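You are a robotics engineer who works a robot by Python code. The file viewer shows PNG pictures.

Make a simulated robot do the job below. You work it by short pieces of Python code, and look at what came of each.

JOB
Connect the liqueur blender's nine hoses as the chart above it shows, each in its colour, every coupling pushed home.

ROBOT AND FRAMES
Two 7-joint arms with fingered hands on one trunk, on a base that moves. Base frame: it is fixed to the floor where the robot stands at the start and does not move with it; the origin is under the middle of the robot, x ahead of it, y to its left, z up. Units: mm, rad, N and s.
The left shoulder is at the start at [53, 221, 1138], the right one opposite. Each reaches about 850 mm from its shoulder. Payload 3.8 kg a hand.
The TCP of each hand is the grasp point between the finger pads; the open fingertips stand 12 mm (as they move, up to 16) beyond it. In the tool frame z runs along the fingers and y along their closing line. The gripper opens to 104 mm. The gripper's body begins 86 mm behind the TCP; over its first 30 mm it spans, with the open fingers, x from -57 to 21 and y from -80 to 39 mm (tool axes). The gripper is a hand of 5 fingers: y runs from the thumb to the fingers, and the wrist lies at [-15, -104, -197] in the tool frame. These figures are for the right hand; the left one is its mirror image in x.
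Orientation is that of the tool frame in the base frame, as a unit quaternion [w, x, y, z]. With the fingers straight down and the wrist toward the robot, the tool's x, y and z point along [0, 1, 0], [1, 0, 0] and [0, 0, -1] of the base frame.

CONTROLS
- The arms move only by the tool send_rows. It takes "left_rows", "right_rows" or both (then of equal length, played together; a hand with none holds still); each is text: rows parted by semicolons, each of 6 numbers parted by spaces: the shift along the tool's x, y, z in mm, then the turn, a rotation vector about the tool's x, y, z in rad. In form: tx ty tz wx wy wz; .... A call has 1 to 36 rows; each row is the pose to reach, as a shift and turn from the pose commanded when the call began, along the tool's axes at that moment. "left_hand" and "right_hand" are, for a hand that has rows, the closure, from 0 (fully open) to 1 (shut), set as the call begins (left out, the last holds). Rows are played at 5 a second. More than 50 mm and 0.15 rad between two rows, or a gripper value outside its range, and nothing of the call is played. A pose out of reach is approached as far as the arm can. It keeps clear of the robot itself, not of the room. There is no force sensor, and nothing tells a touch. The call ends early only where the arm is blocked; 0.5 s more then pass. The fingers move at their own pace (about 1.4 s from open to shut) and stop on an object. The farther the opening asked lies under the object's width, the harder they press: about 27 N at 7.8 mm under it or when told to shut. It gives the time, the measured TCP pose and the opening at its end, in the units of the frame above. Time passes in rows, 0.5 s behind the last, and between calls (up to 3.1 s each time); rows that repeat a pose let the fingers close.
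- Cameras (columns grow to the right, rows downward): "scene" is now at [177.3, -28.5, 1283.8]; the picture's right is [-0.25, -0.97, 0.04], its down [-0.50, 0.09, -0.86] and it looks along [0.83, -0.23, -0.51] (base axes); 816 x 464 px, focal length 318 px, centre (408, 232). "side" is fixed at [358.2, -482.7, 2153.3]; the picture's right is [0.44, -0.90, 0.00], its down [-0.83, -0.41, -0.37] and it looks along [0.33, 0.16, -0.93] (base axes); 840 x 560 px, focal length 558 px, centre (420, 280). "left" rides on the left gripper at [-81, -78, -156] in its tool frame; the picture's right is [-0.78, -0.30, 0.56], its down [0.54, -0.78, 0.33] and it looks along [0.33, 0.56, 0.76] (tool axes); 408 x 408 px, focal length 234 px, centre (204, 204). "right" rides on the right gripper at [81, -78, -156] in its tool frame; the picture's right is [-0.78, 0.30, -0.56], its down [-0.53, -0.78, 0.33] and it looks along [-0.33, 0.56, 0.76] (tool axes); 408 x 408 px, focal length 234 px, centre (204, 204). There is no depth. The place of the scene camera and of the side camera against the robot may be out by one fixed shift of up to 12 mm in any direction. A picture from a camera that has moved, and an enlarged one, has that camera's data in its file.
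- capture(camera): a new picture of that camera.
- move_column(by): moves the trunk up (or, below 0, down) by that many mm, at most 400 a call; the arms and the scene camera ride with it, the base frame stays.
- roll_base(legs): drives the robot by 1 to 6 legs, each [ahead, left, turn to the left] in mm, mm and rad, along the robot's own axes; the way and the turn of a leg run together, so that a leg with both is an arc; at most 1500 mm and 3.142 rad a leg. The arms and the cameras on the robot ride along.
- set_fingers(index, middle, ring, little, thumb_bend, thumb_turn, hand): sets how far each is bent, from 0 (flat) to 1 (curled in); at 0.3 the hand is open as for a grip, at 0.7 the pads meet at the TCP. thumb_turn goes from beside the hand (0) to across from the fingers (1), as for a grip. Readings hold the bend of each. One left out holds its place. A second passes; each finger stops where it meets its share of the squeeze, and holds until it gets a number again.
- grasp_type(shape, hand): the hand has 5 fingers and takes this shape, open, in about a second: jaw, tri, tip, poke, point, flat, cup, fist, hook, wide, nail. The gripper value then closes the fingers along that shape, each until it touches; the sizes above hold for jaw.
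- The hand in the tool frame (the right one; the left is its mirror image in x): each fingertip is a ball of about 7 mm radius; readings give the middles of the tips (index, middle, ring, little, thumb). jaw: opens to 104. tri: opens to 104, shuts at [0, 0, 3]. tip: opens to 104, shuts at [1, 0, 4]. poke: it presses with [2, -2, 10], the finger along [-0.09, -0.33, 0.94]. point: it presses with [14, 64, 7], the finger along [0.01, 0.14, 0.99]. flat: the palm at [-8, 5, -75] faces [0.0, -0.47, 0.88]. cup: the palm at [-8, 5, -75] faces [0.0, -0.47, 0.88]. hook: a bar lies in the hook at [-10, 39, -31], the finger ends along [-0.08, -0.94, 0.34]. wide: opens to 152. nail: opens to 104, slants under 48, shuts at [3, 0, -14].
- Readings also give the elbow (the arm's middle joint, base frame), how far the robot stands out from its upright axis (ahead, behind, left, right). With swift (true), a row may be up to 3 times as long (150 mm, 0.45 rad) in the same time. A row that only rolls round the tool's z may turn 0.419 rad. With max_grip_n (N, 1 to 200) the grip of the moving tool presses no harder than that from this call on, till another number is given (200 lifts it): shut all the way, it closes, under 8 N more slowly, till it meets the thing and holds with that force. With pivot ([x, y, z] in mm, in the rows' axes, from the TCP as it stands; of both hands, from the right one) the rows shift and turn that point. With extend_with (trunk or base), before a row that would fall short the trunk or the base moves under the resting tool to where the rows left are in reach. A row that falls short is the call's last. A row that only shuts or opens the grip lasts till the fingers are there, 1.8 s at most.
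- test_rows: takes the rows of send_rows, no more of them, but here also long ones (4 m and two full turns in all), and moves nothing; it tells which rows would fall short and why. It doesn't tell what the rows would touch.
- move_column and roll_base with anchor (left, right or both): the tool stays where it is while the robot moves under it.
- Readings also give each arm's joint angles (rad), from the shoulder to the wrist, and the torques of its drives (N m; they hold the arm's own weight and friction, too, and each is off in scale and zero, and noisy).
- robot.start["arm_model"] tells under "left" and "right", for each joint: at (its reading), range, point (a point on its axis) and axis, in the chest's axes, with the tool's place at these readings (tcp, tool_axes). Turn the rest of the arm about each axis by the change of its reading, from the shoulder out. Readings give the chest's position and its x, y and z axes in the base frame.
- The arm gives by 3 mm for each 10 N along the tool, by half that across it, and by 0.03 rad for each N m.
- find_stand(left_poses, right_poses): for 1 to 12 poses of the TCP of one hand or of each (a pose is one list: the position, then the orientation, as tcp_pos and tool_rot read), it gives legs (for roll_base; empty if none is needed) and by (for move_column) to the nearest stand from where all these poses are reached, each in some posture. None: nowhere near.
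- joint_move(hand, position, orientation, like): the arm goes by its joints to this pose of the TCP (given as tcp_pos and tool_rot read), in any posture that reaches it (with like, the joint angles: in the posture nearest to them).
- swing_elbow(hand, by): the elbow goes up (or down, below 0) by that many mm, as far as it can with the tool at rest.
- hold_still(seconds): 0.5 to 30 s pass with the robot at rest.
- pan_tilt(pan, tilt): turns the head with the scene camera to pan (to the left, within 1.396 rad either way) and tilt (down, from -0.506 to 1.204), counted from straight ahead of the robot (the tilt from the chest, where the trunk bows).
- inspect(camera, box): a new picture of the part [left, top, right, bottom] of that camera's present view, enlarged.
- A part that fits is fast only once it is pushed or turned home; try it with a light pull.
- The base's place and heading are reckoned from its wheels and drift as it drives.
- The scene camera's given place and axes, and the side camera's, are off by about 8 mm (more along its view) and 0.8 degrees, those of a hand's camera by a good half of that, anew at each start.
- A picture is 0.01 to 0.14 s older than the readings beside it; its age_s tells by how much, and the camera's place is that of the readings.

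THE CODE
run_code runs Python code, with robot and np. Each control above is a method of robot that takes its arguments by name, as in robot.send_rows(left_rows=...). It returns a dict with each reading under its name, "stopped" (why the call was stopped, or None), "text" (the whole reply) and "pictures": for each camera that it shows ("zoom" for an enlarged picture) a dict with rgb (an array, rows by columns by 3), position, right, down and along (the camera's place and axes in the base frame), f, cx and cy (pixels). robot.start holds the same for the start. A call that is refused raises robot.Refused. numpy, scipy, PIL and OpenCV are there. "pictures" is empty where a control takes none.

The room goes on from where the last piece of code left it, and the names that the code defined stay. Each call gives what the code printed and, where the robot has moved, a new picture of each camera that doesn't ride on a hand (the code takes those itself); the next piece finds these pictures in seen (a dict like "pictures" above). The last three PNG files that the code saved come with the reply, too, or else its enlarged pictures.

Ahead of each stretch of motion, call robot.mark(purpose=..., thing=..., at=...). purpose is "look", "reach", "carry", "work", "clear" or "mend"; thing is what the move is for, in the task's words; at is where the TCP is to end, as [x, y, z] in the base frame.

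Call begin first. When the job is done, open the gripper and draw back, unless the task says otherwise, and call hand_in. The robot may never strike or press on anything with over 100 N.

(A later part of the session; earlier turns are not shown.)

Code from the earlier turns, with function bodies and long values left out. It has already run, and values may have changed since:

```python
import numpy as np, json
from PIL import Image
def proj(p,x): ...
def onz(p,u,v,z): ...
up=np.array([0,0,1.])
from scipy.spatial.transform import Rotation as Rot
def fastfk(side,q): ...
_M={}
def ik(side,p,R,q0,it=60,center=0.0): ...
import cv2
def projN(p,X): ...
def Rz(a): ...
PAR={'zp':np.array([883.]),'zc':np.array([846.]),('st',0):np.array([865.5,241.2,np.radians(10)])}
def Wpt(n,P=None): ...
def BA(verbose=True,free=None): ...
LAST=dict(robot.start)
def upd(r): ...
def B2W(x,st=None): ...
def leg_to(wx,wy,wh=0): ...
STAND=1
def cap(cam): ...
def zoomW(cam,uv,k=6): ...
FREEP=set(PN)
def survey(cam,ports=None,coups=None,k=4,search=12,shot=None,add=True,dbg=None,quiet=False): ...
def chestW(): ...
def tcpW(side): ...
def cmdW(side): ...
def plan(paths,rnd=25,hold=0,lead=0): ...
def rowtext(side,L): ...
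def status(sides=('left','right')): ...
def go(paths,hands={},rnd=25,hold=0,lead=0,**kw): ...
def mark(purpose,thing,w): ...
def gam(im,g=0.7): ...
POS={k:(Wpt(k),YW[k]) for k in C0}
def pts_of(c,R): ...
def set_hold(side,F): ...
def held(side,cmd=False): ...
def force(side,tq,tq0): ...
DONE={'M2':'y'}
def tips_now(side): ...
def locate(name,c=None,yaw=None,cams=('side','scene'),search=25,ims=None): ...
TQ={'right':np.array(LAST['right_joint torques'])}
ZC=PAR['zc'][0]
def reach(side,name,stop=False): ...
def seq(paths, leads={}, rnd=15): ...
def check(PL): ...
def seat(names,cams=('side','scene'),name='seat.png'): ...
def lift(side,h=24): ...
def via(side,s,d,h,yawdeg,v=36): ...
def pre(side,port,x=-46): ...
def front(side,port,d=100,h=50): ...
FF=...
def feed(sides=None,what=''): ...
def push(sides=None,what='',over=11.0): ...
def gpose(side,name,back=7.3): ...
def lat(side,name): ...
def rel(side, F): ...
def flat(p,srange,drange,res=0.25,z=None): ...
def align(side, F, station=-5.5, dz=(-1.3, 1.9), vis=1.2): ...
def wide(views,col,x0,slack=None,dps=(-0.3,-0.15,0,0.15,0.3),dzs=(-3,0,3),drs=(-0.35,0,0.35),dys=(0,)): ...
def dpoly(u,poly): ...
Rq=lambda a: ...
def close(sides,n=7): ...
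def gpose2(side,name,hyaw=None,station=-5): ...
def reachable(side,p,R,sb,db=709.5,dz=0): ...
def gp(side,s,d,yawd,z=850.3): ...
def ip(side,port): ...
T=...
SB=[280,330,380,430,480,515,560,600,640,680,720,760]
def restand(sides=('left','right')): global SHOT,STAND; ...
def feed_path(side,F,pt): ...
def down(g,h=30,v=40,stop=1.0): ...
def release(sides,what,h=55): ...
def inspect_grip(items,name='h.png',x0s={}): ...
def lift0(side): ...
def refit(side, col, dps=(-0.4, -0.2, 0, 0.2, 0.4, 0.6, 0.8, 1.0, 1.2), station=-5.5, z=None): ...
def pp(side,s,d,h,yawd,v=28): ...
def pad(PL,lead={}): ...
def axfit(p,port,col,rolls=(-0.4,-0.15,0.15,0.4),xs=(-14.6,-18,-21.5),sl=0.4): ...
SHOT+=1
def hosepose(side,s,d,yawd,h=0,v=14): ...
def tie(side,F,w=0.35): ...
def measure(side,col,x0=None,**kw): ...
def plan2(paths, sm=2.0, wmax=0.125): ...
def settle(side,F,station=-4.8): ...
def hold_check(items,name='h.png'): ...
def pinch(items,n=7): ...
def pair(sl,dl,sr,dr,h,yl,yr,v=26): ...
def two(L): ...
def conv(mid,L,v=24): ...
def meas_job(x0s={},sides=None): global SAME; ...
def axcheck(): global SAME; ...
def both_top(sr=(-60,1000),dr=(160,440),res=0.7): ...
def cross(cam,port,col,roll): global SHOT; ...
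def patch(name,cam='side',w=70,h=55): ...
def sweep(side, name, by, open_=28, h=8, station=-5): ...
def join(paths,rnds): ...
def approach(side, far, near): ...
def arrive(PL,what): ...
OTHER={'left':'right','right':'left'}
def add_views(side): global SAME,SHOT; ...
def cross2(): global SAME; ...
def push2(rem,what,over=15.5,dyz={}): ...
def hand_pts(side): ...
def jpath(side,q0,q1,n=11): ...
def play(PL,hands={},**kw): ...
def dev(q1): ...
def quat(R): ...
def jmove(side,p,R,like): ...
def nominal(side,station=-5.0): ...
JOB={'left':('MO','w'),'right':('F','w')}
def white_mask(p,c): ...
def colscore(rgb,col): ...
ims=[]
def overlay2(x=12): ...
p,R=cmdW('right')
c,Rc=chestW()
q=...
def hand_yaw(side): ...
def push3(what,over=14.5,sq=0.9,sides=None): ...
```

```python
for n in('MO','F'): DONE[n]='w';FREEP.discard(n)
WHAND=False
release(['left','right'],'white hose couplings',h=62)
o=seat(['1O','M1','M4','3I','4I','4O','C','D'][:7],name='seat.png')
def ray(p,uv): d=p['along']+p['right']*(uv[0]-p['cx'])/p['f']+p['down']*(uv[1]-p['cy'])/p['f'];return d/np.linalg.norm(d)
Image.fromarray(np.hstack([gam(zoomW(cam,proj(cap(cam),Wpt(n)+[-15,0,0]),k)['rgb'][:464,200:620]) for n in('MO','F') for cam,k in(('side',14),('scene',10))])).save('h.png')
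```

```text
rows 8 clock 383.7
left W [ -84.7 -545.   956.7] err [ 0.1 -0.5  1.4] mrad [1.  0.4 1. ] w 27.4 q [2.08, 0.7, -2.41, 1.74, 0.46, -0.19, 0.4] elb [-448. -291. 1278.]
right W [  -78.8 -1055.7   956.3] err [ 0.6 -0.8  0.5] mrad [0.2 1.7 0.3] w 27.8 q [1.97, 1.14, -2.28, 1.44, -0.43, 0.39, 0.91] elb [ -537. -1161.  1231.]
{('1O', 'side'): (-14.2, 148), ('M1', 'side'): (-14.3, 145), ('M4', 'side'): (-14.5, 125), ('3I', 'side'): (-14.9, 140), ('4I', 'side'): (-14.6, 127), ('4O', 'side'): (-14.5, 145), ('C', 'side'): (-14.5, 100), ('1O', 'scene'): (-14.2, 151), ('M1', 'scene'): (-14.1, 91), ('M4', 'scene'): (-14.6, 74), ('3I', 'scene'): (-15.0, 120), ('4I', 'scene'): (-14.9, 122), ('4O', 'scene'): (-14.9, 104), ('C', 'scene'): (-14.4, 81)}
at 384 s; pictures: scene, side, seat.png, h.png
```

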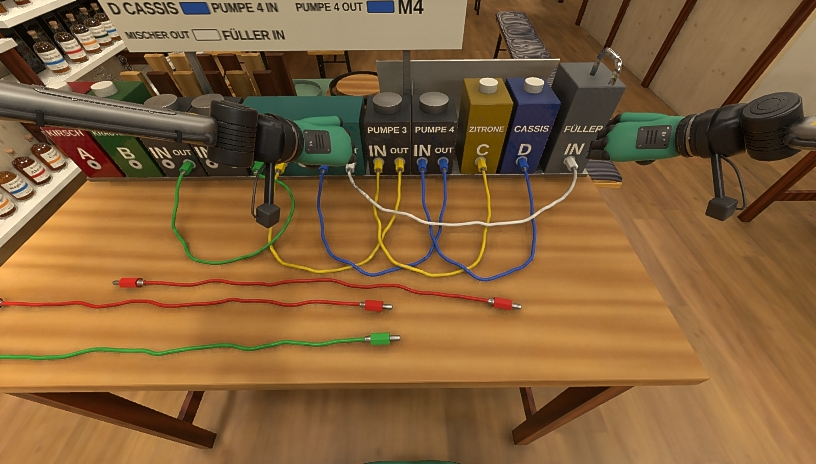

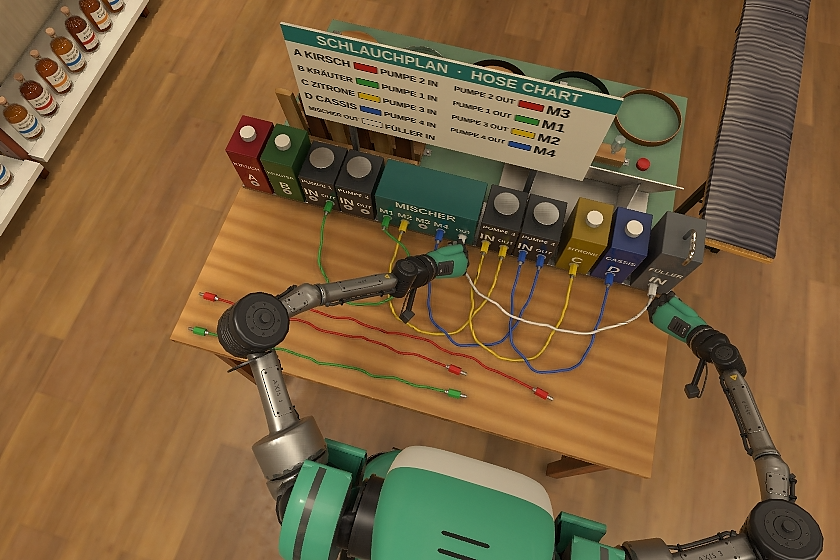

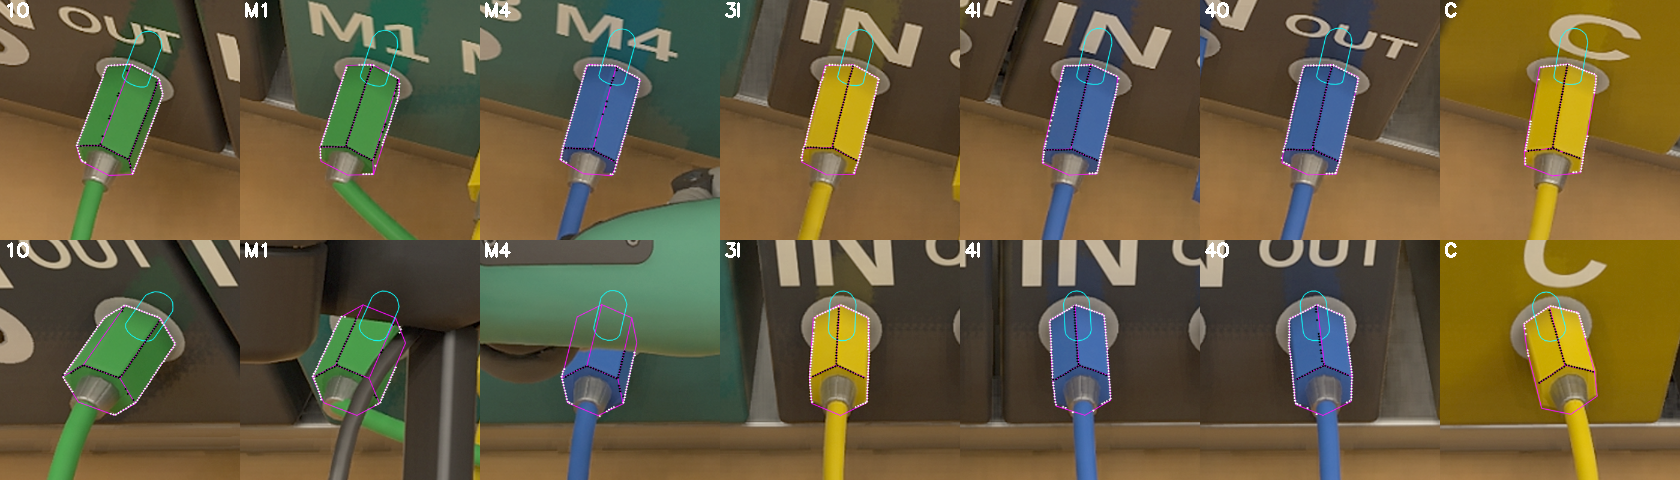

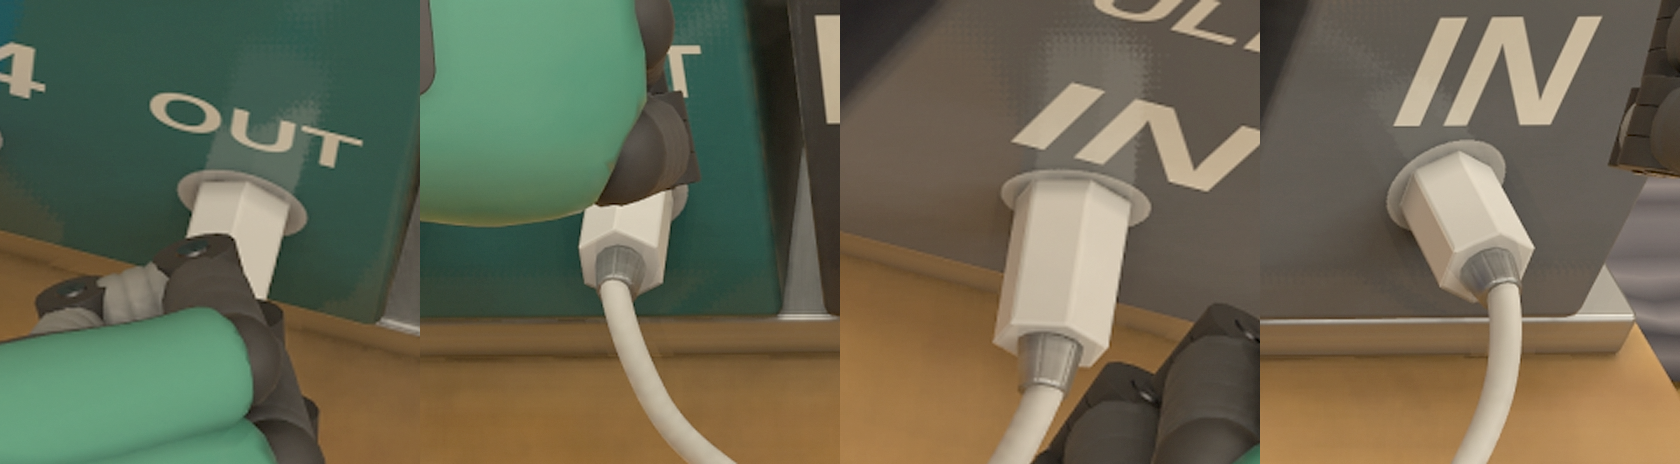

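```python
_colscore6=colscore
def colscore(rgb,col):
    if col=='w' and rgb.shape[0]!=408: 
        x=rgb.astype('f4');return np.clip((x[...,0]-135)/25,0,1)*np.clip((x[...,2]/(x[...,0]+1)-0.55)/0.1,0,1)
    return _colscore6(rgb,col)
SAME=True
try: o=seat(['D','MO','F'],name='seat.png')
finally: SAME=False
sd=cap('side');sc=cap('scene');print(sd['position'],sc['position'])
a=robot.inspect(camera='side',box=[0,0,300,400])['pictures']['zoom']['rgb'];b=robot.inspect(camera='scene',box=[0,0,250,330])['pictures']['zoom']['rgb'];print(a.shape,b.shape)
A=cv2.resize(sd['rgb'][:400,:300],(750,1000),interpolation=cv2.INTER_CUBIC);B=cv2.resize(sc['rgb'][:333,:250],(750,1000),interpolation=cv2.INTER_CUBIC)
Image.fromarray(np.hstack([A,B])).save('h.png')
```

```text
{('D', 'side'): (-14.2, 145), ('MO', 'side'): (-14.4, 45), ('F', 'side'): (-14.8, 80), ('D', 'scene'): (-14.2, 141), ('MO', 'scene'): (-24.4, 38), ('F', 'scene'): (-14.3, 94)}
[-633.  -623.7 2155. ] [-574.  -682.3 1316.5]
(560, 840, 3) (464, 816, 3)
at 384 s; pictures: seat.png, h.png
```

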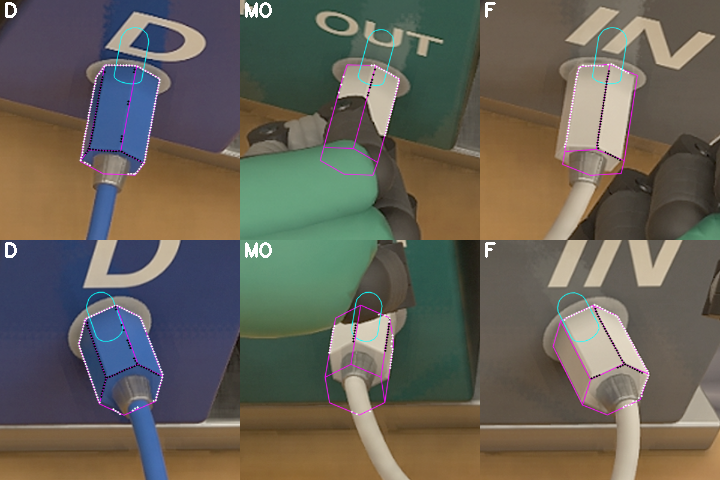

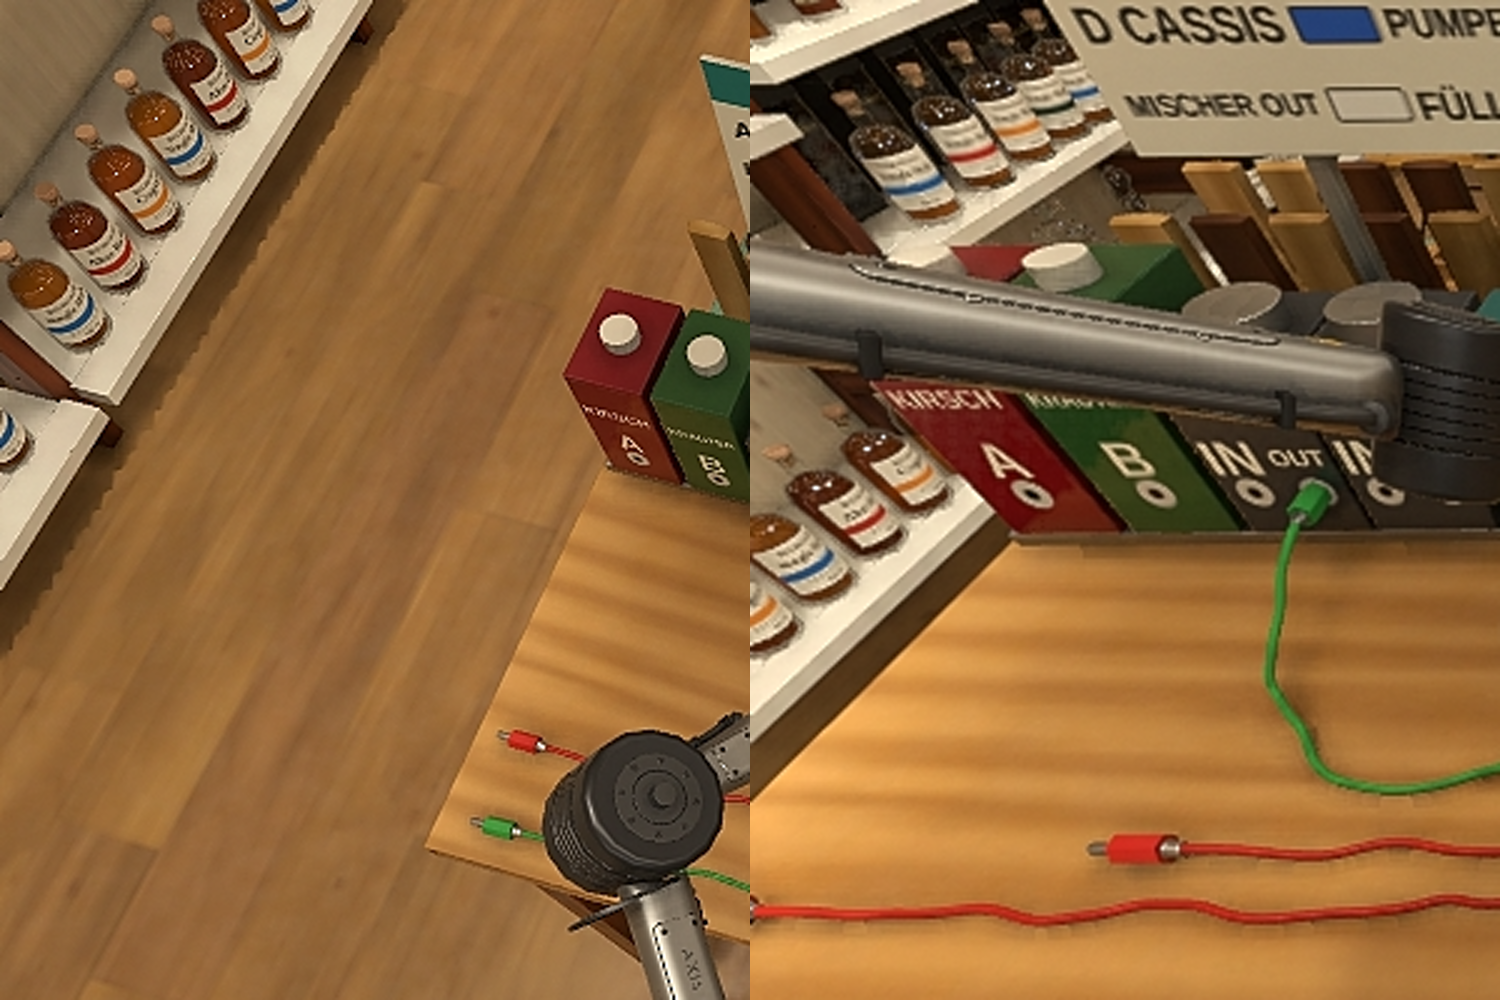

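```python
for z_ in(0,130,400): print(z_,onz(sd,42,162,z_),onz(sd,0,235,z_),onz(sd,150,2,z_))
ims=[]
for n,c_,y_ in[('r1L',[-275,-207],90),('r1R',[-323,-838],-103),('r2L',[-314,4],90),('r2R',[-326,-630],-98),('g2L',[-403,-9],92),('g2R',[-380,-640],-88)]: locate(n,c_+[ZC],np.radians(y_),cams=('side',),ims=ims)
def gn(side,n,h=0,dy=0): c,y=POS[n];return gp(side,-c[1],-c[0],np.degrees(y)+dy,850.3+h)
T={'r1L':('left',gn('left','r1L')),'r1L^':('left',gn('left','r1L',70,-10)),'r1R':('right',gn('right','r1R')),'r2L':('left',gn('left','r2L')),'r2L^':('left',gn('left','r2L',70,-8)),'r2R':('right',gn('right','r2R')),'r2R^':('right',gn('right','r2R',70,12)),
'g2L':('left',gn('left','g2L')),'g2L^':('left',gn('left','g2L',70,-8)),'g2R':('right',gn('right','g2R')),'g2R^':('right',gn('right','g2R',70,8)),
'Al':('left',gp('left',0,-5,0,892)),'2Ir':('right',gp('right',257,-5,0,892)),'Bl':('left',ip('left','B')),'1Ir':('right',gp('right',162,-5,0,892)),'1Il':('left',ip('left','1I')),'2Ol':('left',ip('left','2O')),'M3r':('right',ip('right','M3'))}
SB=[(260,710),(280,710),(300,710),(320,710),(280,740),(300,740),(320,740)]
print('     ',*SB)
for n,(sd_,(p,R)) in T.items():
    L=[reachable(sd_,p,R,sb,db) for sb,db in SB];print('%-5s'%n,*['    -     ' if b is None else '  %4.2f(%d) '%b[:2] for b in L])
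```

```text
Traceback (most recent call last):
  File "code174", line 1, in <module>
    for z_ in(0,130,400): print(z_,onz(sd,42,162,z_),onz(sd,0,235,z_),onz(sd,150,2,z_))
                                   ~~~^^^^^^^^^^^^^^
  File "code3", line 17, in onz
    o,d=ray(p,u,v);return o+d*(z-o[2])/d[2]
        ~~~^^^^^^^
TypeError: ray() takes 2 positional arguments but 3 were given
at 384 s; pictures: none, as the robot has not moved
```

```python
def ray(p,u,v):
    d=p['along']+p['right']*(u-p['cx'])/p['f']+p['down']*(v-p['cy'])/p['f'];return np.array(p['position'],float),d/np.linalg.norm(d)
X=np.array([-300,-500,ZC]);u=proj(sd,X);print(onz(sd,u[0],u[1],ZC))
for z_ in(0,130,400): print(z_,onz(sd,42,162,z_),onz(sd,0,235,z_),onz(sd,150,2,z_))
ims=[]
for n,c_,y_ in[('r1L',[-275,-207],90),('r1R',[-323,-838],-103),('r2L',[-314,4],90),('r2R',[-326,-630],-98),('g2L',[-403,-9],92),('g2R',[-380,-640],-88)]:
    try: locate(n,c_+[ZC],np.radians(y_),cams=('side','scene'),ims=ims)
    except Exception as ex: print(n,ex)
def gn(side,n,h=0,dy=0): c,y=POS[n];return gp(side,-c[1],-c[0],np.degrees(y)+dy,850.3+h)
T={'r1L':('left',gn('left','r1L')),'r1L^':('left',gn('left','r1L',70,-10)),'r1R':('right',gn('right','r1R')),'r2L':('left',gn('left','r2L')),'r2L^':('left',gn('left','r2L',70,-8)),'r2R':('right',gn('right','r2R')),'r2R^':('right',gn('right','r2R',70,12)),
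'g2L':('left',gn('left','g2L')),'g2L^':('left',gn('left','g2L',70,-8)),'g2R':('right',gn('right','g2R')),'g2R^':('right',gn('right','g2R',70,8)),
'Al':('left',gp('left',0,-5,0,892)),'2Ir':('right',gp('right',257,-5,0,892)),'Bl':('left',ip('left','B')),'1Ir':('right',gp('right',162,-5,0,892)),'1Il':('left',ip('left','1I')),'2Ol':('left',ip('left','2O')),'M3r':('right',ip('right','M3'))}
SB=[(260,710),(280,710),(300,710),(320,710),(280,740),(300,740),(320,740)]
print('     ',*SB)
for n,(sd_,(p,R)) in T.items():
    L=[reachable(sd_,p,R,sb,db) for sb,db in SB];print('%-5s'%n,*['    -     ' if b is None else '  %4.2f(%d) '%b[:2] for b in L])
Image.fromarray(np.hstack([cv2.resize(i,(160,160)) for i in ims])).save('h.png')
```

```text
[-300.  -500.   848.9]
0 [ 284.5 1409.4    0. ] [ -93.9 1391.8    0. ] [1311.5 1376.9    0. ]
130 [ 229.2 1286.8  130. ] [-126.4 1270.2  130. ] [1194.2 1256.3  130. ]
400 [ 114.2 1032.   400. ] [-194.  1017.7  400. ] [ 950.6 1005.6  400. ]
r1L side [-281.1 -195.7  848.9] 91.1 [4]
r1L scene [-276.4 -207.6  848.9] 89.1 [174]
r1R side [-323.3 -835.9  848.9] -102.5 [177]
r1R scene [-323.3 -835.8  848.9] -102.8 [141]
r2L side [-313.9    3.7  848.9] 89.9 [203]
r2R side [-324.5 -627.8  848.9] -95.7 [190]
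r2R scene [-324.8 -627.6  848.9] -94.6 [146]
g2L side [-402.8   -9.3  848.9] 92.1 [203]
g2R side [-379.6 -640.5  848.9] -88.3 [175]
g2R scene [-380.2 -640.4  848.9] -86.6 [124]
      (260, 710) (280, 710) (300, 710) (320, 710) (280, 740) (300, 740) (320, 740)
r1L     0.11(6)    0.12(6)    0.12(6)    0.13(6)    0.16(6)    0.16(6)    0.17(6) 
r1L^    0.18(6)    0.19(6)    0.19(6)    0.19(6)    0.22(6)    0.22(6)    0.23(6) 
r1R     0.56(4)    0.53(4)    0.49(4)    0.46(4)    0.62(4)    0.59(4)    0.55(4) 
r2L     0.14(6)    0.18(6)    0.22(6)    0.27(6)    0.23(6)    0.27(6)    0.32(6) 
r2L^    0.13(4)    0.11(4)    0.10(4)    0.09(4)    0.20(4)    0.19(4)    0.18(4) 
r2R     0.30(4)    0.27(6)    0.24(6)    0.22(6)    0.33(6)    0.30(6)    0.27(6) 
r2R^    0.07(4)    0.06(4)    0.07(4)    0.08(4)    0.16(4)    0.16(4)    0.17(4) 
g2L     0.02(6)      -          -        0.06(6)    0.02(6)    0.06(6)    0.11(6) 
g2L^      -          -          -          -          -          -          -     
g2R     0.10(4)    0.10(4)    0.10(4)    0.11(4)    0.17(4)    0.18(4)    0.18(4) 
g2R^      -          -          -          -          -          -          -     
Al      0.88(5)    0.86(7)    0.80(7)    0.75(7)    0.63(4)    0.55(4)    0.43(4) 
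2Ir     0.71(2)    0.65(2)    0.60(2)    0.53(2)    0.51(2)    0.44(2)    0.36(2) 
Bl      1.01(5)    0.98(5)    0.95(5)    0.91(5)    0.92(4)    0.90(4)    0.86(4) 
1Ir     0.41(2)    0.33(2)    0.22(2)      -          -          -          -     
1Il     0.99(2)    1.03(2)    1.06(5)    1.03(5)    0.91(2)    0.94(2)    0.94(4) 
2Ol     0.65(2)    0.70(2)    0.76(2)    0.81(2)    0.59(2)    0.65(2)    0.70(2) 
M3r     0.99(5)    1.03(5)    1.07(5)    1.05(2)    0.92(4)    0.94(4)    0.92(2)
at 384 s; pictures: h.png
```

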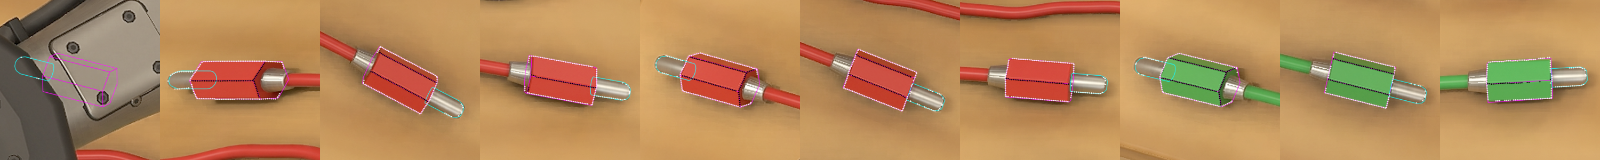

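```python
leg=leg_to(-710,-275);print(leg)
mark('reach','red hose couplings',POS['r1L'][0])
r=upd(robot.roll_base(legs=[leg]));print(r['stopped'],LAST['robot x, y, heading'])
restand();print('robot W',B2W(np.r_[LAST['robot x, y, heading'][:2],0]))
for s in('left','right'):
    SHOT+=1;g_=survey(s,coups=[],search=8)
BA(verbose=0,free=lambda k:k==('st',STAND) or (k[0]=='sh' and k[1][1]>=SHOT-2));print(PAR['st',STAND]*[1,1,57.3]);status(['left','right'])
```

```text
[-3.4384735189548805, 408.5767423921037, 0.0016480739553770551]
None [221.9, -152.1, 0.166]
scene {'1I': [7.2, -0.9], '2I': [7.0, -0.6], '2O': [7.0, -0.4], 'M3': [7.2, 0.1]}
stand [878.6 228.3   9.2] before [875.4 234.9   9.5]
robot W [-709.1 -270.3    0. ]
left {'A': [-1.0, 0.6], 'B': [-0.6, 0.6], '1I': [-0.1, 0.7], '2I': [0.5, 0.8], '2O': [0.8, 0.8], 'M3': [1.9, 0.8]}
right {'B': [-7.1, 3.1], '2I': [-5.1, 2.6], '2O': [-4.6, 2.4], 'M3': [-3.2, 2.0]}
[877.2 228.7   9.2]
left W [ -88.5 -124.6  956.7] err [0. 0. 0.] mrad [0. 0. 0.] w 27.4 q [2.08, 0.7, -2.4, 1.74, 0.47, -0.19, 0.4] elb [-455.  123. 1280.]
right W [ -77.  -633.4  956.9] err [0. 0. 0.] mrad [0. 0. 0.] w 27.8 q [1.97, 1.14, -2.28, 1.44, -0.43, 0.39, 0.91] elb [-531. -748. 1226.]
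at 386 s; pictures: scene, side, 1341_zoom.png, 1343_zoom.png, 1344_zoom.png
```

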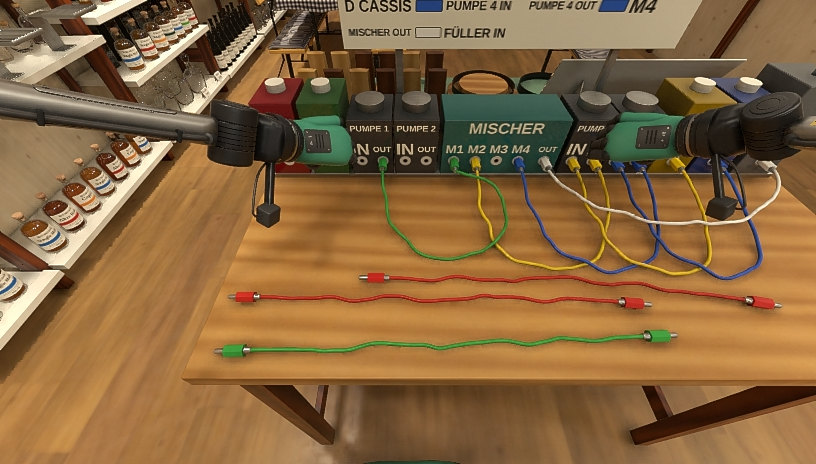

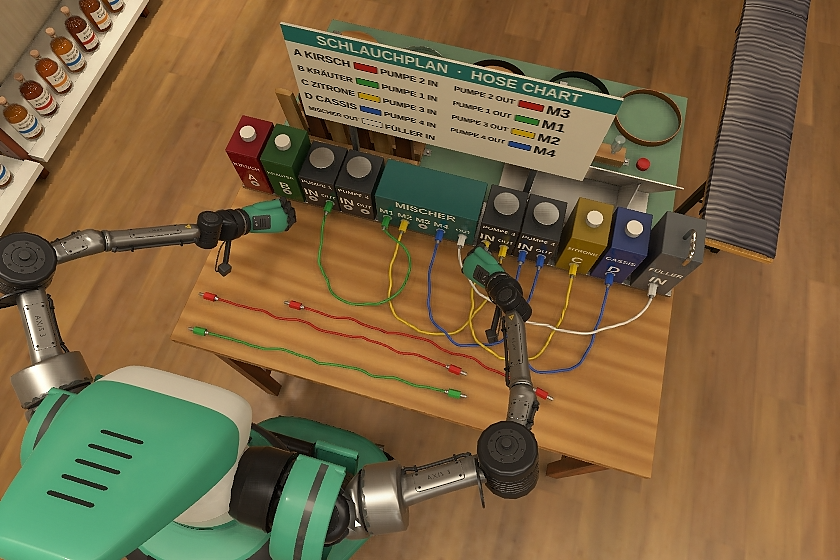

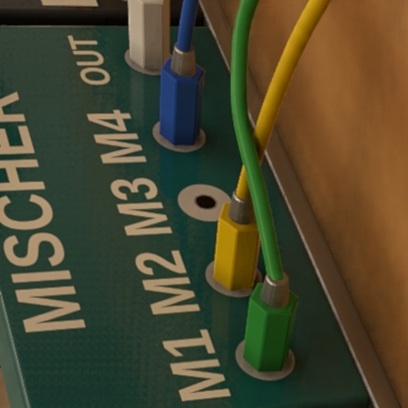

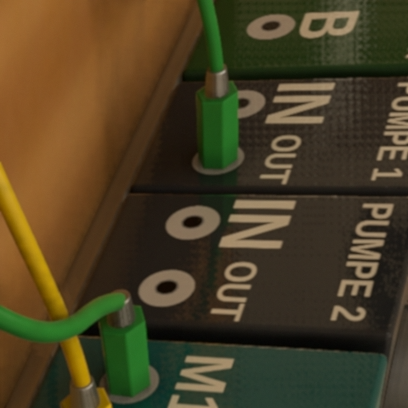

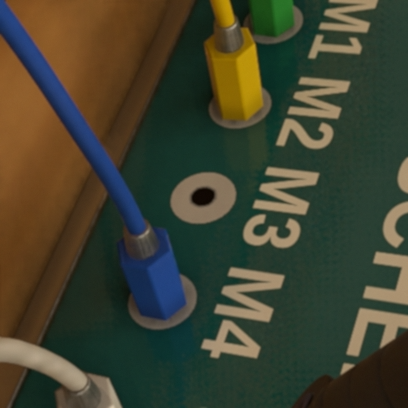

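```python
print([(k[1],np.round(v*[1,1,1,1e3,1e3,1e3],1)) for k,v in PAR.items() if k[0]=='sh' and k[1][1]>=SHOT-2])
ims=[]
for n in('r1L','r1R','r2L','r2R'): locate(n,ims=ims)
Image.fromarray(np.hstack([cv2.resize(i,(200,200)) for i in ims])).save('h.png')
gL=gpose2('left','r1L');gR=gpose2('right','r1R',np.radians(-99))
wl=[pp('left',165,190,85,50,45)]+down(gL);wr=[pp('right',740,220,85,-55,45)]+down(gR)
PL=pad({'left':plan({'left':wl},25)['left'],'right':plan({'right':wr},25)['right']});check(PL)
```

```text
[(('scene', 73), array([-0.1,  0.1, -0. , -1. , -0.7,  0. ])), (('left', 74), array([ 0. ,  0.1,  0.1, -0.3, -0.2, -0.2])), (('right', 75), array([ 0.1,  0.3, -0. , -1.6,  2. ,  1.8]))]
r1L side [-276.4 -208.3  848.9] 89.3 [202]
r1L scene [-275.2 -208.7  848.9] 91.4 [168]
r1R side [-323.3 -835.9  848.9] -102.5 [164]
r1R scene [-321.8 -837.2  848.9] -102.9 [157]
r2L side [-313.9    3.7  848.9] 90.0 [204]
r2L scene [-313.1    3.1  848.9] 89.6 [180]
r2R side [-324.5 -627.7  848.9] -95.7 [186]
r2R scene [-323.1 -628.8  848.9] -96.0 [176]
17 rows: right hand would fall short: row 10, 11, 12, 13, 14, 15, 16, 17 (row 10: joint 5, 7 at its end (1 is at the shoulder); short by 20.0 mm and 0.105 rad; another posture of the arm reaches the last pose; with extend_with the robot looks for a place from which the rows are in reach)
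at 386 s; pictures: scene, side, h.png
```

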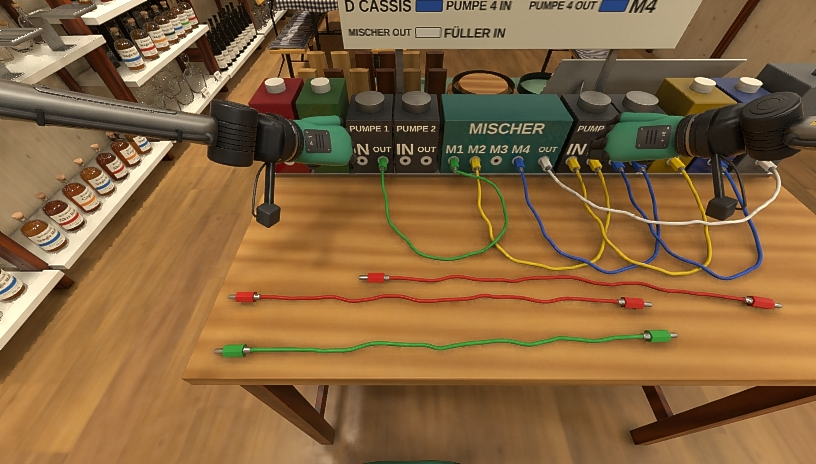

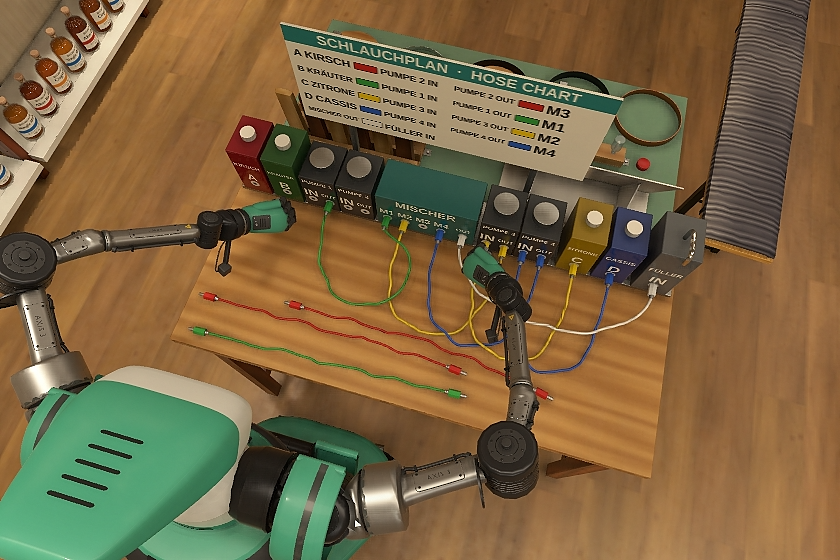

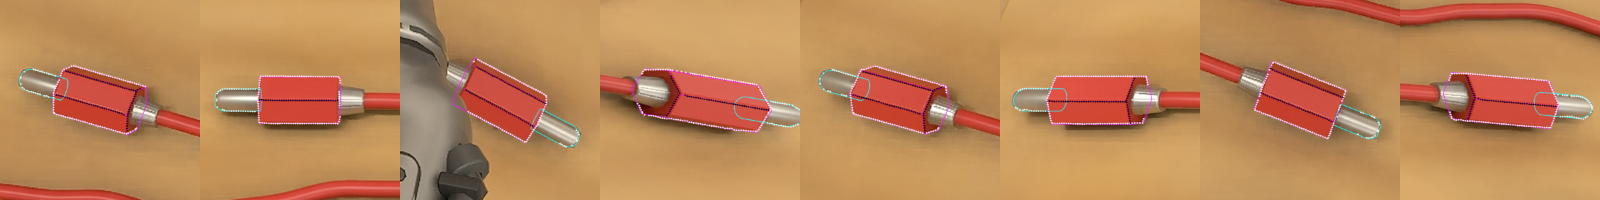

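```python
def tilted(side,w,a):
    p,R,v=w;f=R@np.array([15*(1 if side=='right' else -1),104,197.]);f[2]=0;k=np.cross(f/np.linalg.norm(f),up);return p,Rot.from_rotvec(k*a).as_matrix()@R,v   # a>0 lifts the fingers
def ok(PL):
    r=robot.test_rows(**{s+'_rows':rowtext(s,L) for s,L in PL.items()});return 'every row is in reach' in r['text']
good=[]
for y1 in(-25,-40):
  for a in(-0.4,-0.3,-0.2,-0.1,0,0.1,0.2,0.3):
    w1=tilted('right',pp('right',675,145,100,y1,45),a);w=[w1,pp('right',770,255,70,-68,45)]+down(gR);P=plan({'right':w},25)
    r=ok(P);print(y1,a,len(P['right']),r);
    if r: good.append((abs(a),y1,a,w))
```

```text
-25 -0.4 19 False
-25 -0.3 18 False
-25 -0.2 18 False
-25 -0.1 17 False
-25 0 17 False
-25 0.1 17 False
-25 0.2 18 False
-25 0.3 19 True
-40 -0.4 19 False
-40 -0.3 18 False
-40 -0.2 18 False
-40 -0.1 17 False
-40 0 17 False
-40 0.1 17 False
-40 0.2 18 False
-40 0.3 18 True
at 386 s; pictures: scene, side
```

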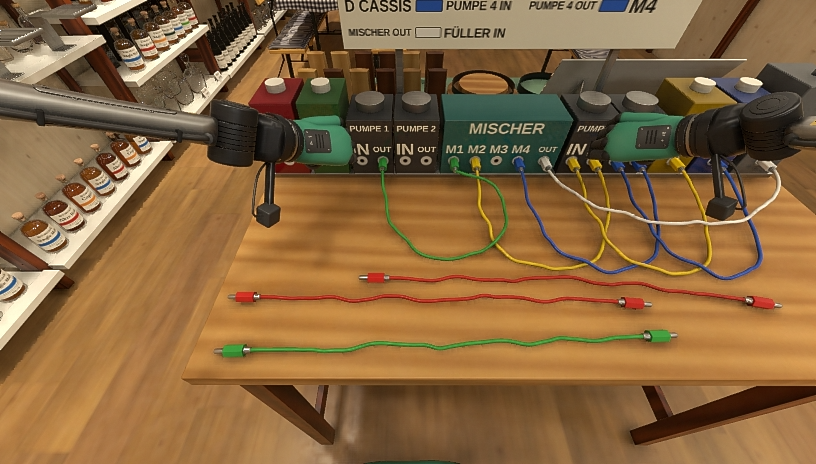

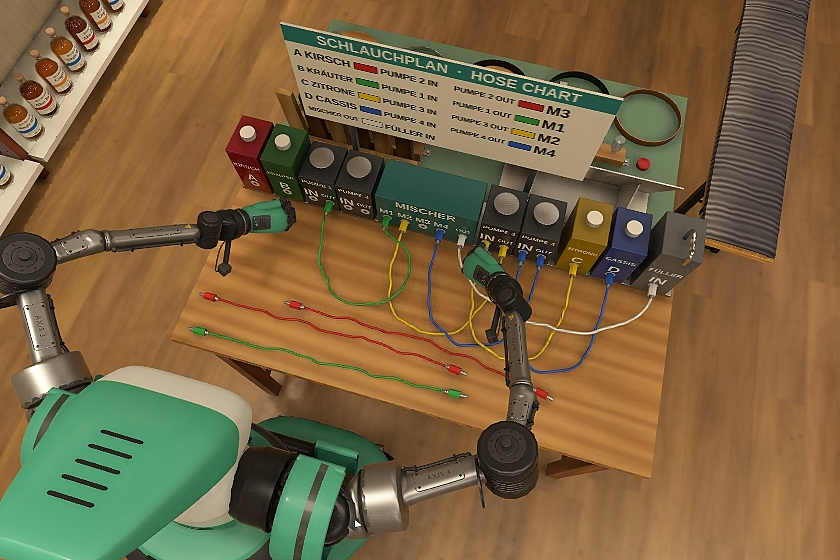

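```python
for y1 in(-25,-35):
  out=[]
  for a in(0.22,0.26,0.3,0.34,0.38,0.42,0.46,0.5,0.56):
    w1=tilted('right',pp('right',675,145,105,y1,45),a);w=[w1,pp('right',770,255,70,-68,45)]+down(gR);out.append((a,ok(plan({'right':w},25))))
  print(y1,out)
```

```text
-25 [(0.22, True), (0.26, True), (0.3, True), (0.34, True), (0.38, True), (0.42, True), (0.46, True), (0.5, True), (0.56, True)]
-35 [(0.22, False), (0.26, True), (0.3, True), (0.34, True), (0.38, True), (0.42, True), (0.46, True), (0.5, True), (0.56, True)]
at 386 s; pictures: scene, side
```

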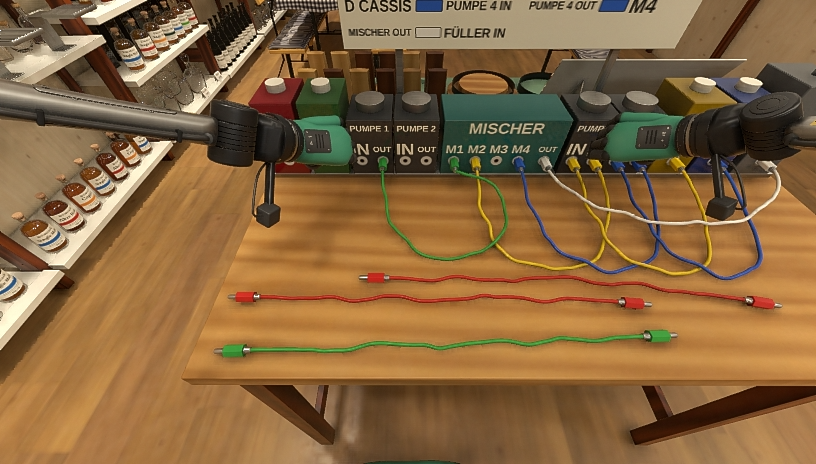

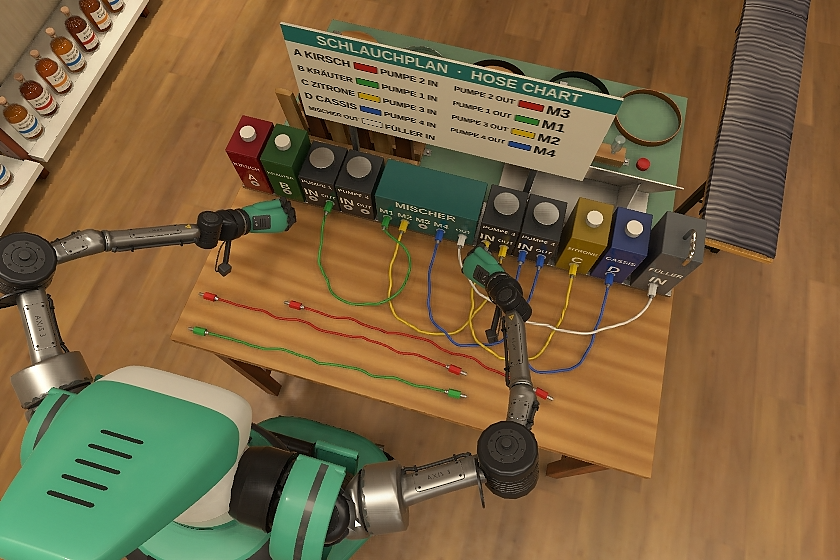

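```python
POS['r1L']=(np.array([-276.0,-208.5,ZC]),np.radians(89.5));POS['r1R']=(np.array([-322.6,-836.5,ZC]),np.radians(-102.5))
gL=gpose2('left','r1L');gR=gpose2('right','r1R',np.radians(-100))
wl=[pp('left',165,190,85,50,45)]+down(gL);wr=[tilted('right',pp('right',675,145,105,-25,45),0.36),pp('right',770,255,70,-68,45)]+down(gR)
PL=pad({'left':plan({'left':wl},25)['left'],'right':plan({'right':wr},25)['right']})
if check(PL):
    mark('reach','red hose couplings',gL[0]);play(PL);IT={'left':'r1L','right':'r1R'};inspect_grip(IT)
```

```text
19 rows: every row is in reach
rows 19 clock 392.9
left W [-276.  -216.6  851.3] err [-0.5 -0.7 -0. ] mrad [1.1 1.3 2.9] w 27.4 q [1.83, 0.06, -2.02, 1.8, 1.01, -1.92, 1.42] elb [-363.  -57. 1147.]
right W [-324.6 -840.9  850.5] err [ -4.1 -11.5  -0.5] mrad [ 140.5 -101.2  217.8] w 27.3 q [-0.38, 2.59, -0.7, 2.17, 2.88, 0.73, -0.84] elb [-511. -661. 1322.]
c [-274.4 -207.4  848. ] ypr [90.1  0.3  1.2] sd [0.3 0.6 0.2] [0.3 0.2 0.5] shift [] good [93]
   in tool [3.8 1.6 9. ]
left index [ -5.8 -19.9  -1.3] thumb [-7.5 23.8  2.1] roll vs line -3
c [-323.5 -837.5  849.6] ypr [-101.6   -0.    -2.4] sd [0.3 0.6 0.2] [0.3 0.2 0.4] shift [] good [128]
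   in tool [ 3.2  1.2 -1.4]
right index [ 0.5 20.4 -1.1] thumb [ 12.6 -21.1  -1.2] roll vs line -3
at 393 s; pictures: scene, side, h.png
```

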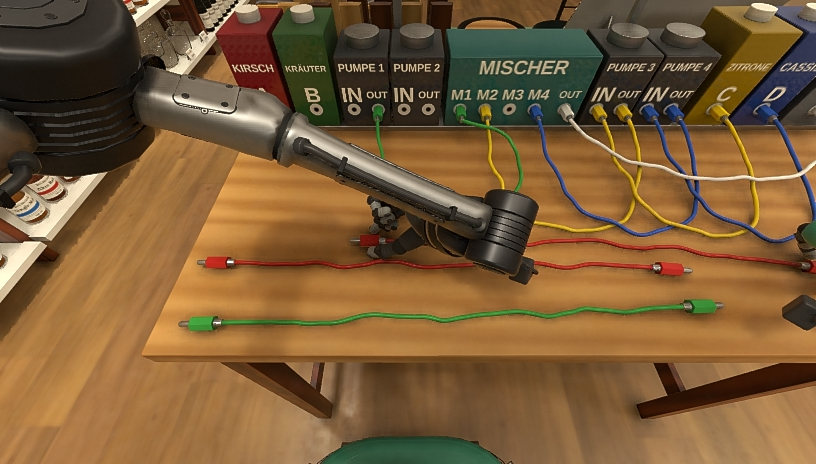

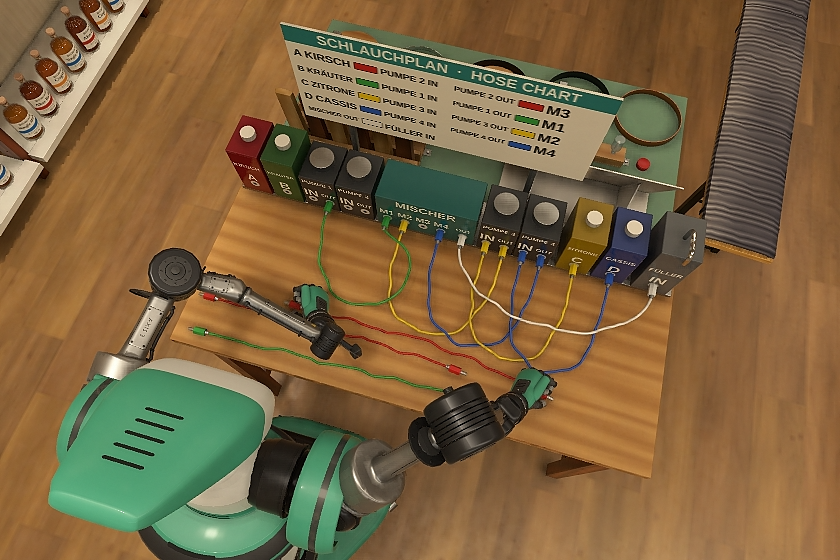

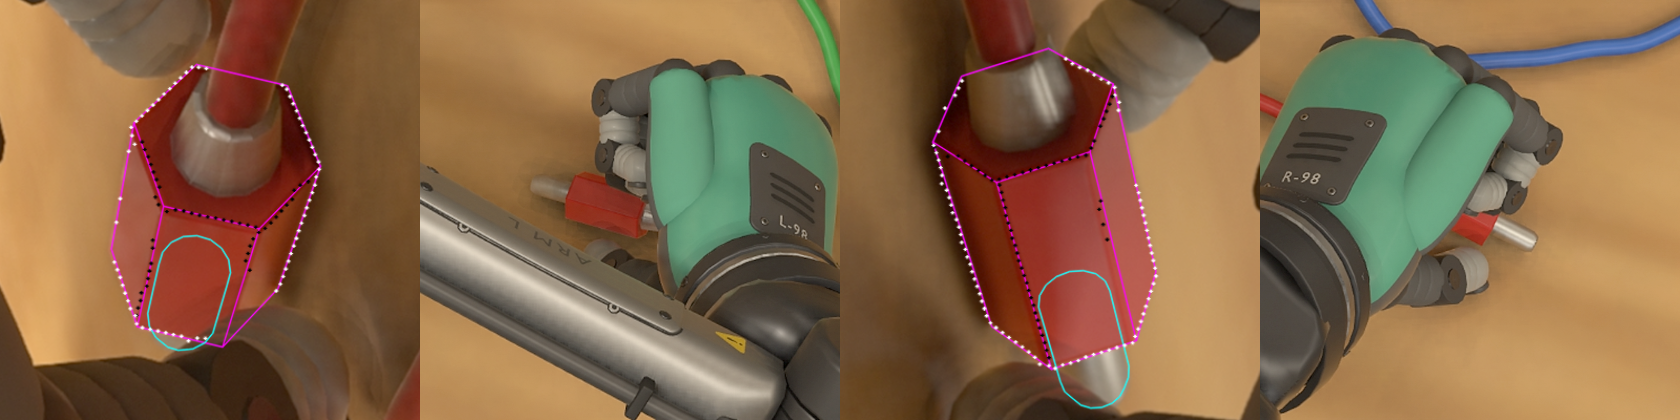

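```python
t=LAST['text'];print(t[t.index('right_tcp_pos'):]);print(chestW());print(np.degrees(hand_yaw('right')))
```

```text
right_tcp_pos: [690.8, -653.2, 850.5]
right_tool_rot: [0.274, 0.601, 0.725, -0.194]
right_width: 27.3
right_shape: tip
right_bend: [0.58, 0.93, 0.95, 0.96, 0.6, 1.0]
right_fingertips: [[0.3, 20.8, 3.7], [-7.7, -3.0, -47.3], [-24.7, -6.9, -55.8], [-36.2, -8.2, -61.4], [-2.2, -22.3, 3.2]]
right_joint angles: [-0.384, 2.59, -0.698, 2.171, 2.885, 0.73, -0.84]
right_joint torques: [6.66, 5.1, 0.8, -0.28, -0.01, -0.39, 0.27]
right_elbow: [478.4, -505.0, 1322.3]
left joints allow a turn about the tool's z of: [2.618, -0.873]
right joints allow a turn about the tool's z of: [3.316, -3.665]
trunk travel left (down, up): [-277.0, 180.0]
robot x, y, heading: [218.8, -156.5, 0.17]
stands out: [481.0, 384.0, 343.0, 591.0]
chest position: [233.8, -150.5, 1137.2]
chest axes: [[0.973, 0.1663, -0.1599], [-0.1686, 0.9857, -0.0007], [0.1575, 0.0277, 0.9871]]
head pan, tilt: [0.002, 0.78]
(array([-695.6, -271.8, 1137.2]), array([[ 1. , -0. ,  0.2],
       [ 0. ,  1. ,  0. ],
       [-0.2, -0. ,  1. ]]))
-99.99999999999821
at 393 s; pictures: none, as the robot has not moved
```

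```python
c,Rc=chestW();qn=np.array(LAST['right_joint angles']);qn=np.clip(qn,_M['right']['lo']+0.02,_M['right']['hi']-0.02)
def clear(side,qa,qb):
    P=np.array([c+(x+hand_pts(side)@R.T)@Rc.T for x,R,_,_ in(fastfk(side,qa+(qb-qa)*a) for a in np.linspace(0,1,31))]);X=P[:,0];u=X[-1]-X[0];t=np.clip((X-X[0])@u/(u@u+1e-9),0,1)
    return np.linalg.norm(X-X[0]-t[:,None]*u,axis=1).max(),P[...,2].min(),P[...,0].max()
res=[]
for A in[(836,320,70,-85),(836,320,120,-85),(830,310,120,-60),(830,300,160,-45)]:
    p,R,_=pp('right',*A);qa,e=ik('right',Rc.T@(p-c),Rc.T@R,qn);print(A,qa.round(2).tolist(),'%.4f'%e)
    if e>3e-3: continue
    for B in[(836,322,50,-100),(830,320,90,-90),(820,300,120,-70),(800,280,140,-50)]:
        p,R,_=pp('right',*B)
        for qs in([0.9,1.1,-1.2,2.0,0.2,-1.4,0.7],[1.8,1.0,-2.0,2.0,0.5,-1.0,1.2],[2.2,1.2,-2.4,2.0,0.5,-0.8,1.4]):
            qb,e=ik('right',Rc.T@(p-c),Rc.T@R,np.array(qs))
            if e<3e-3: res.append((clear('right',qa,qb),A,B,qb))
res.sort(key=lambda r:r[0][0])
for r in res[:16]: print(np.round(r[0]),r[1],r[2],r[3].round(2).tolist())
```

```text
(836, 320, 70, -85) [-0.18, 2.55, -0.69, 2.3, 2.84, 0.65, -1.15] 0.3216
(836, 320, 120, -85) [-0.03, 2.55, -0.71, 2.35, 2.84, 0.5, -1.1] 0.5142
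(830, 310, 120, -60) [0.32, 2.55, -0.93, 2.23, 2.28, 0.28, -1.07] 0.0067
(830, 300, 160, -45) [0.43, 2.55, -0.97, 2.09, 0.99, 0.34, 0.03] 0.0087
at 393 s; pictures: none, as the robot has not moved
```

```python
t,R=tcpW('right');print(Rot.from_matrix(R@cmdW('right')[1].T).as_rotvec())
for end in[(815,290,130,-50),(800,270,140,-35),(820,300,130,-60)]:
    w=[(t+up*25,R,25),pp('right',*end,35)];P=plan({'right':w},15);check(P)
c,Rc=chestW()
for A in[(815,290,130,-50),(800,270,140,-35)]:
  p,R,_=pp('right',*A)
  for q_ in([0.3,2.4,-0.9,2.2,1.5,0.3,-0.5],[1.2,2.0,-1.6,2.2,0.5,0.3,0.5]):
    qa,e=ik('right',Rc.T@(p-c),Rc.T@R,np.array(q_));print(A,qa.round(2).tolist(),'%.4f'%e)
    for B in[(830,315,90,-90),(820,300,120,-70)]:
        p2,R2,_=pp('right',*B)
        for qs in([0.9,1.1,-1.2,2.0,0.2,-1.4,0.7],[1.6,1.1,-1.8,2.0,0.5,-1.0,1.0]):
            qb,e=ik('right',Rc.T@(p2-c),Rc.T@R2,np.array(qs));print('    ',B,qb.round(2).tolist(),np.round(clear('right',qa,qb)))
```

```text
[ 0.1 -0.1  0.2]
12 rows: every row is in reach
14 rows: every row is in reach
10 rows: every row is in reach
(815, 290, 130, -50) [0.38, 2.5, -0.92, 2.17, 1.64, 0.23, -0.57] 0.0002
     (830, 315, 90, -90) [0.94, 1.99, -1.08, 2.27, 0.56, -1.02, 0.58] [  45.  901. -263.]
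     (830, 315, 90, -90) [1.81, 1.94, -1.78, 2.27, 0.51, -1.17, 0.28] [  63.  889. -263.]
     (820, 300, 120, -70) [0.92, 2.18, -1.06, 2.27, 0.69, -0.57, 0.31] [  31.  941. -265.]
     (820, 300, 120, -70) [1.81, 2.07, -1.67, 2.27, 0.8, -0.86, -0.17] [  48.  938. -265.]
(815, 290, 130, -50) [0.66, 2.35, -0.99, 2.17, 0.18, 0.0, 0.74] 0.0000
     (830, 315, 90, -90) [0.94, 1.99, -1.08, 2.27, 0.56, -1.02, 0.58] [  24.  934. -250.]
     (830, 315, 90, -90) [1.81, 1.94, -1.78, 2.27, 0.51, -1.17, 0.28] [  50.  934. -263.]
     (820, 300, 120, -70) [0.92, 2.18, -1.06, 2.27, 0.69, -0.57, 0.31] [  13.  964. -260.]
     (820, 300, 120, -70) [1.81, 2.07, -1.67, 2.27, 0.8, -0.86, -0.17] [  53.  964. -265.]
(800, 270, 140, -35) [0.23, 2.54, -0.88, 2.04, 1.12, 0.51, -0.13] 0.0001
     (830, 315, 90, -90) [0.94, 1.99, -1.08, 2.27, 0.56, -1.02, 0.58] [  22.  913. -263.]
     (830, 315, 90, -90) [1.81, 1.94, -1.78, 2.27, 0.51, -1.17, 0.28] [  59.  902. -263.]
     (820, 300, 120, -70) [0.92, 2.18, -1.06, 2.27, 0.69, -0.57, 0.31] [  13.  952. -265.]
     (820, 300, 120, -70) [1.81, 2.07, -1.67, 2.27, 0.8, -0.86, -0.17] [  59.  950. -265.]
(800, 270, 140, -35) [0.7, 2.28, -0.98, 2.04, 0.02, 0.28, 0.73] 0.0001
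     (830, 315, 90, -90) [0.94, 1.99, -1.08, 2.27, 0.56, -1.02, 0.58] [  36.  934. -231.]
     (830, 315, 90, -90) [1.81, 1.94, -1.78, 2.27, 0.51, -1.17, 0.28] [  61.  934. -249.]
     (820, 300, 120, -70) [0.92, 2.18, -1.06, 2.27, 0.69, -0.57, 0.31] [  23.  964. -246.]
     (820, 300, 120, -70) [1.81, 2.07, -1.67, 2.27, 0.8, -0.86, -0.17] [  67.  964. -256.]
at 393 s; pictures: scene, side
```

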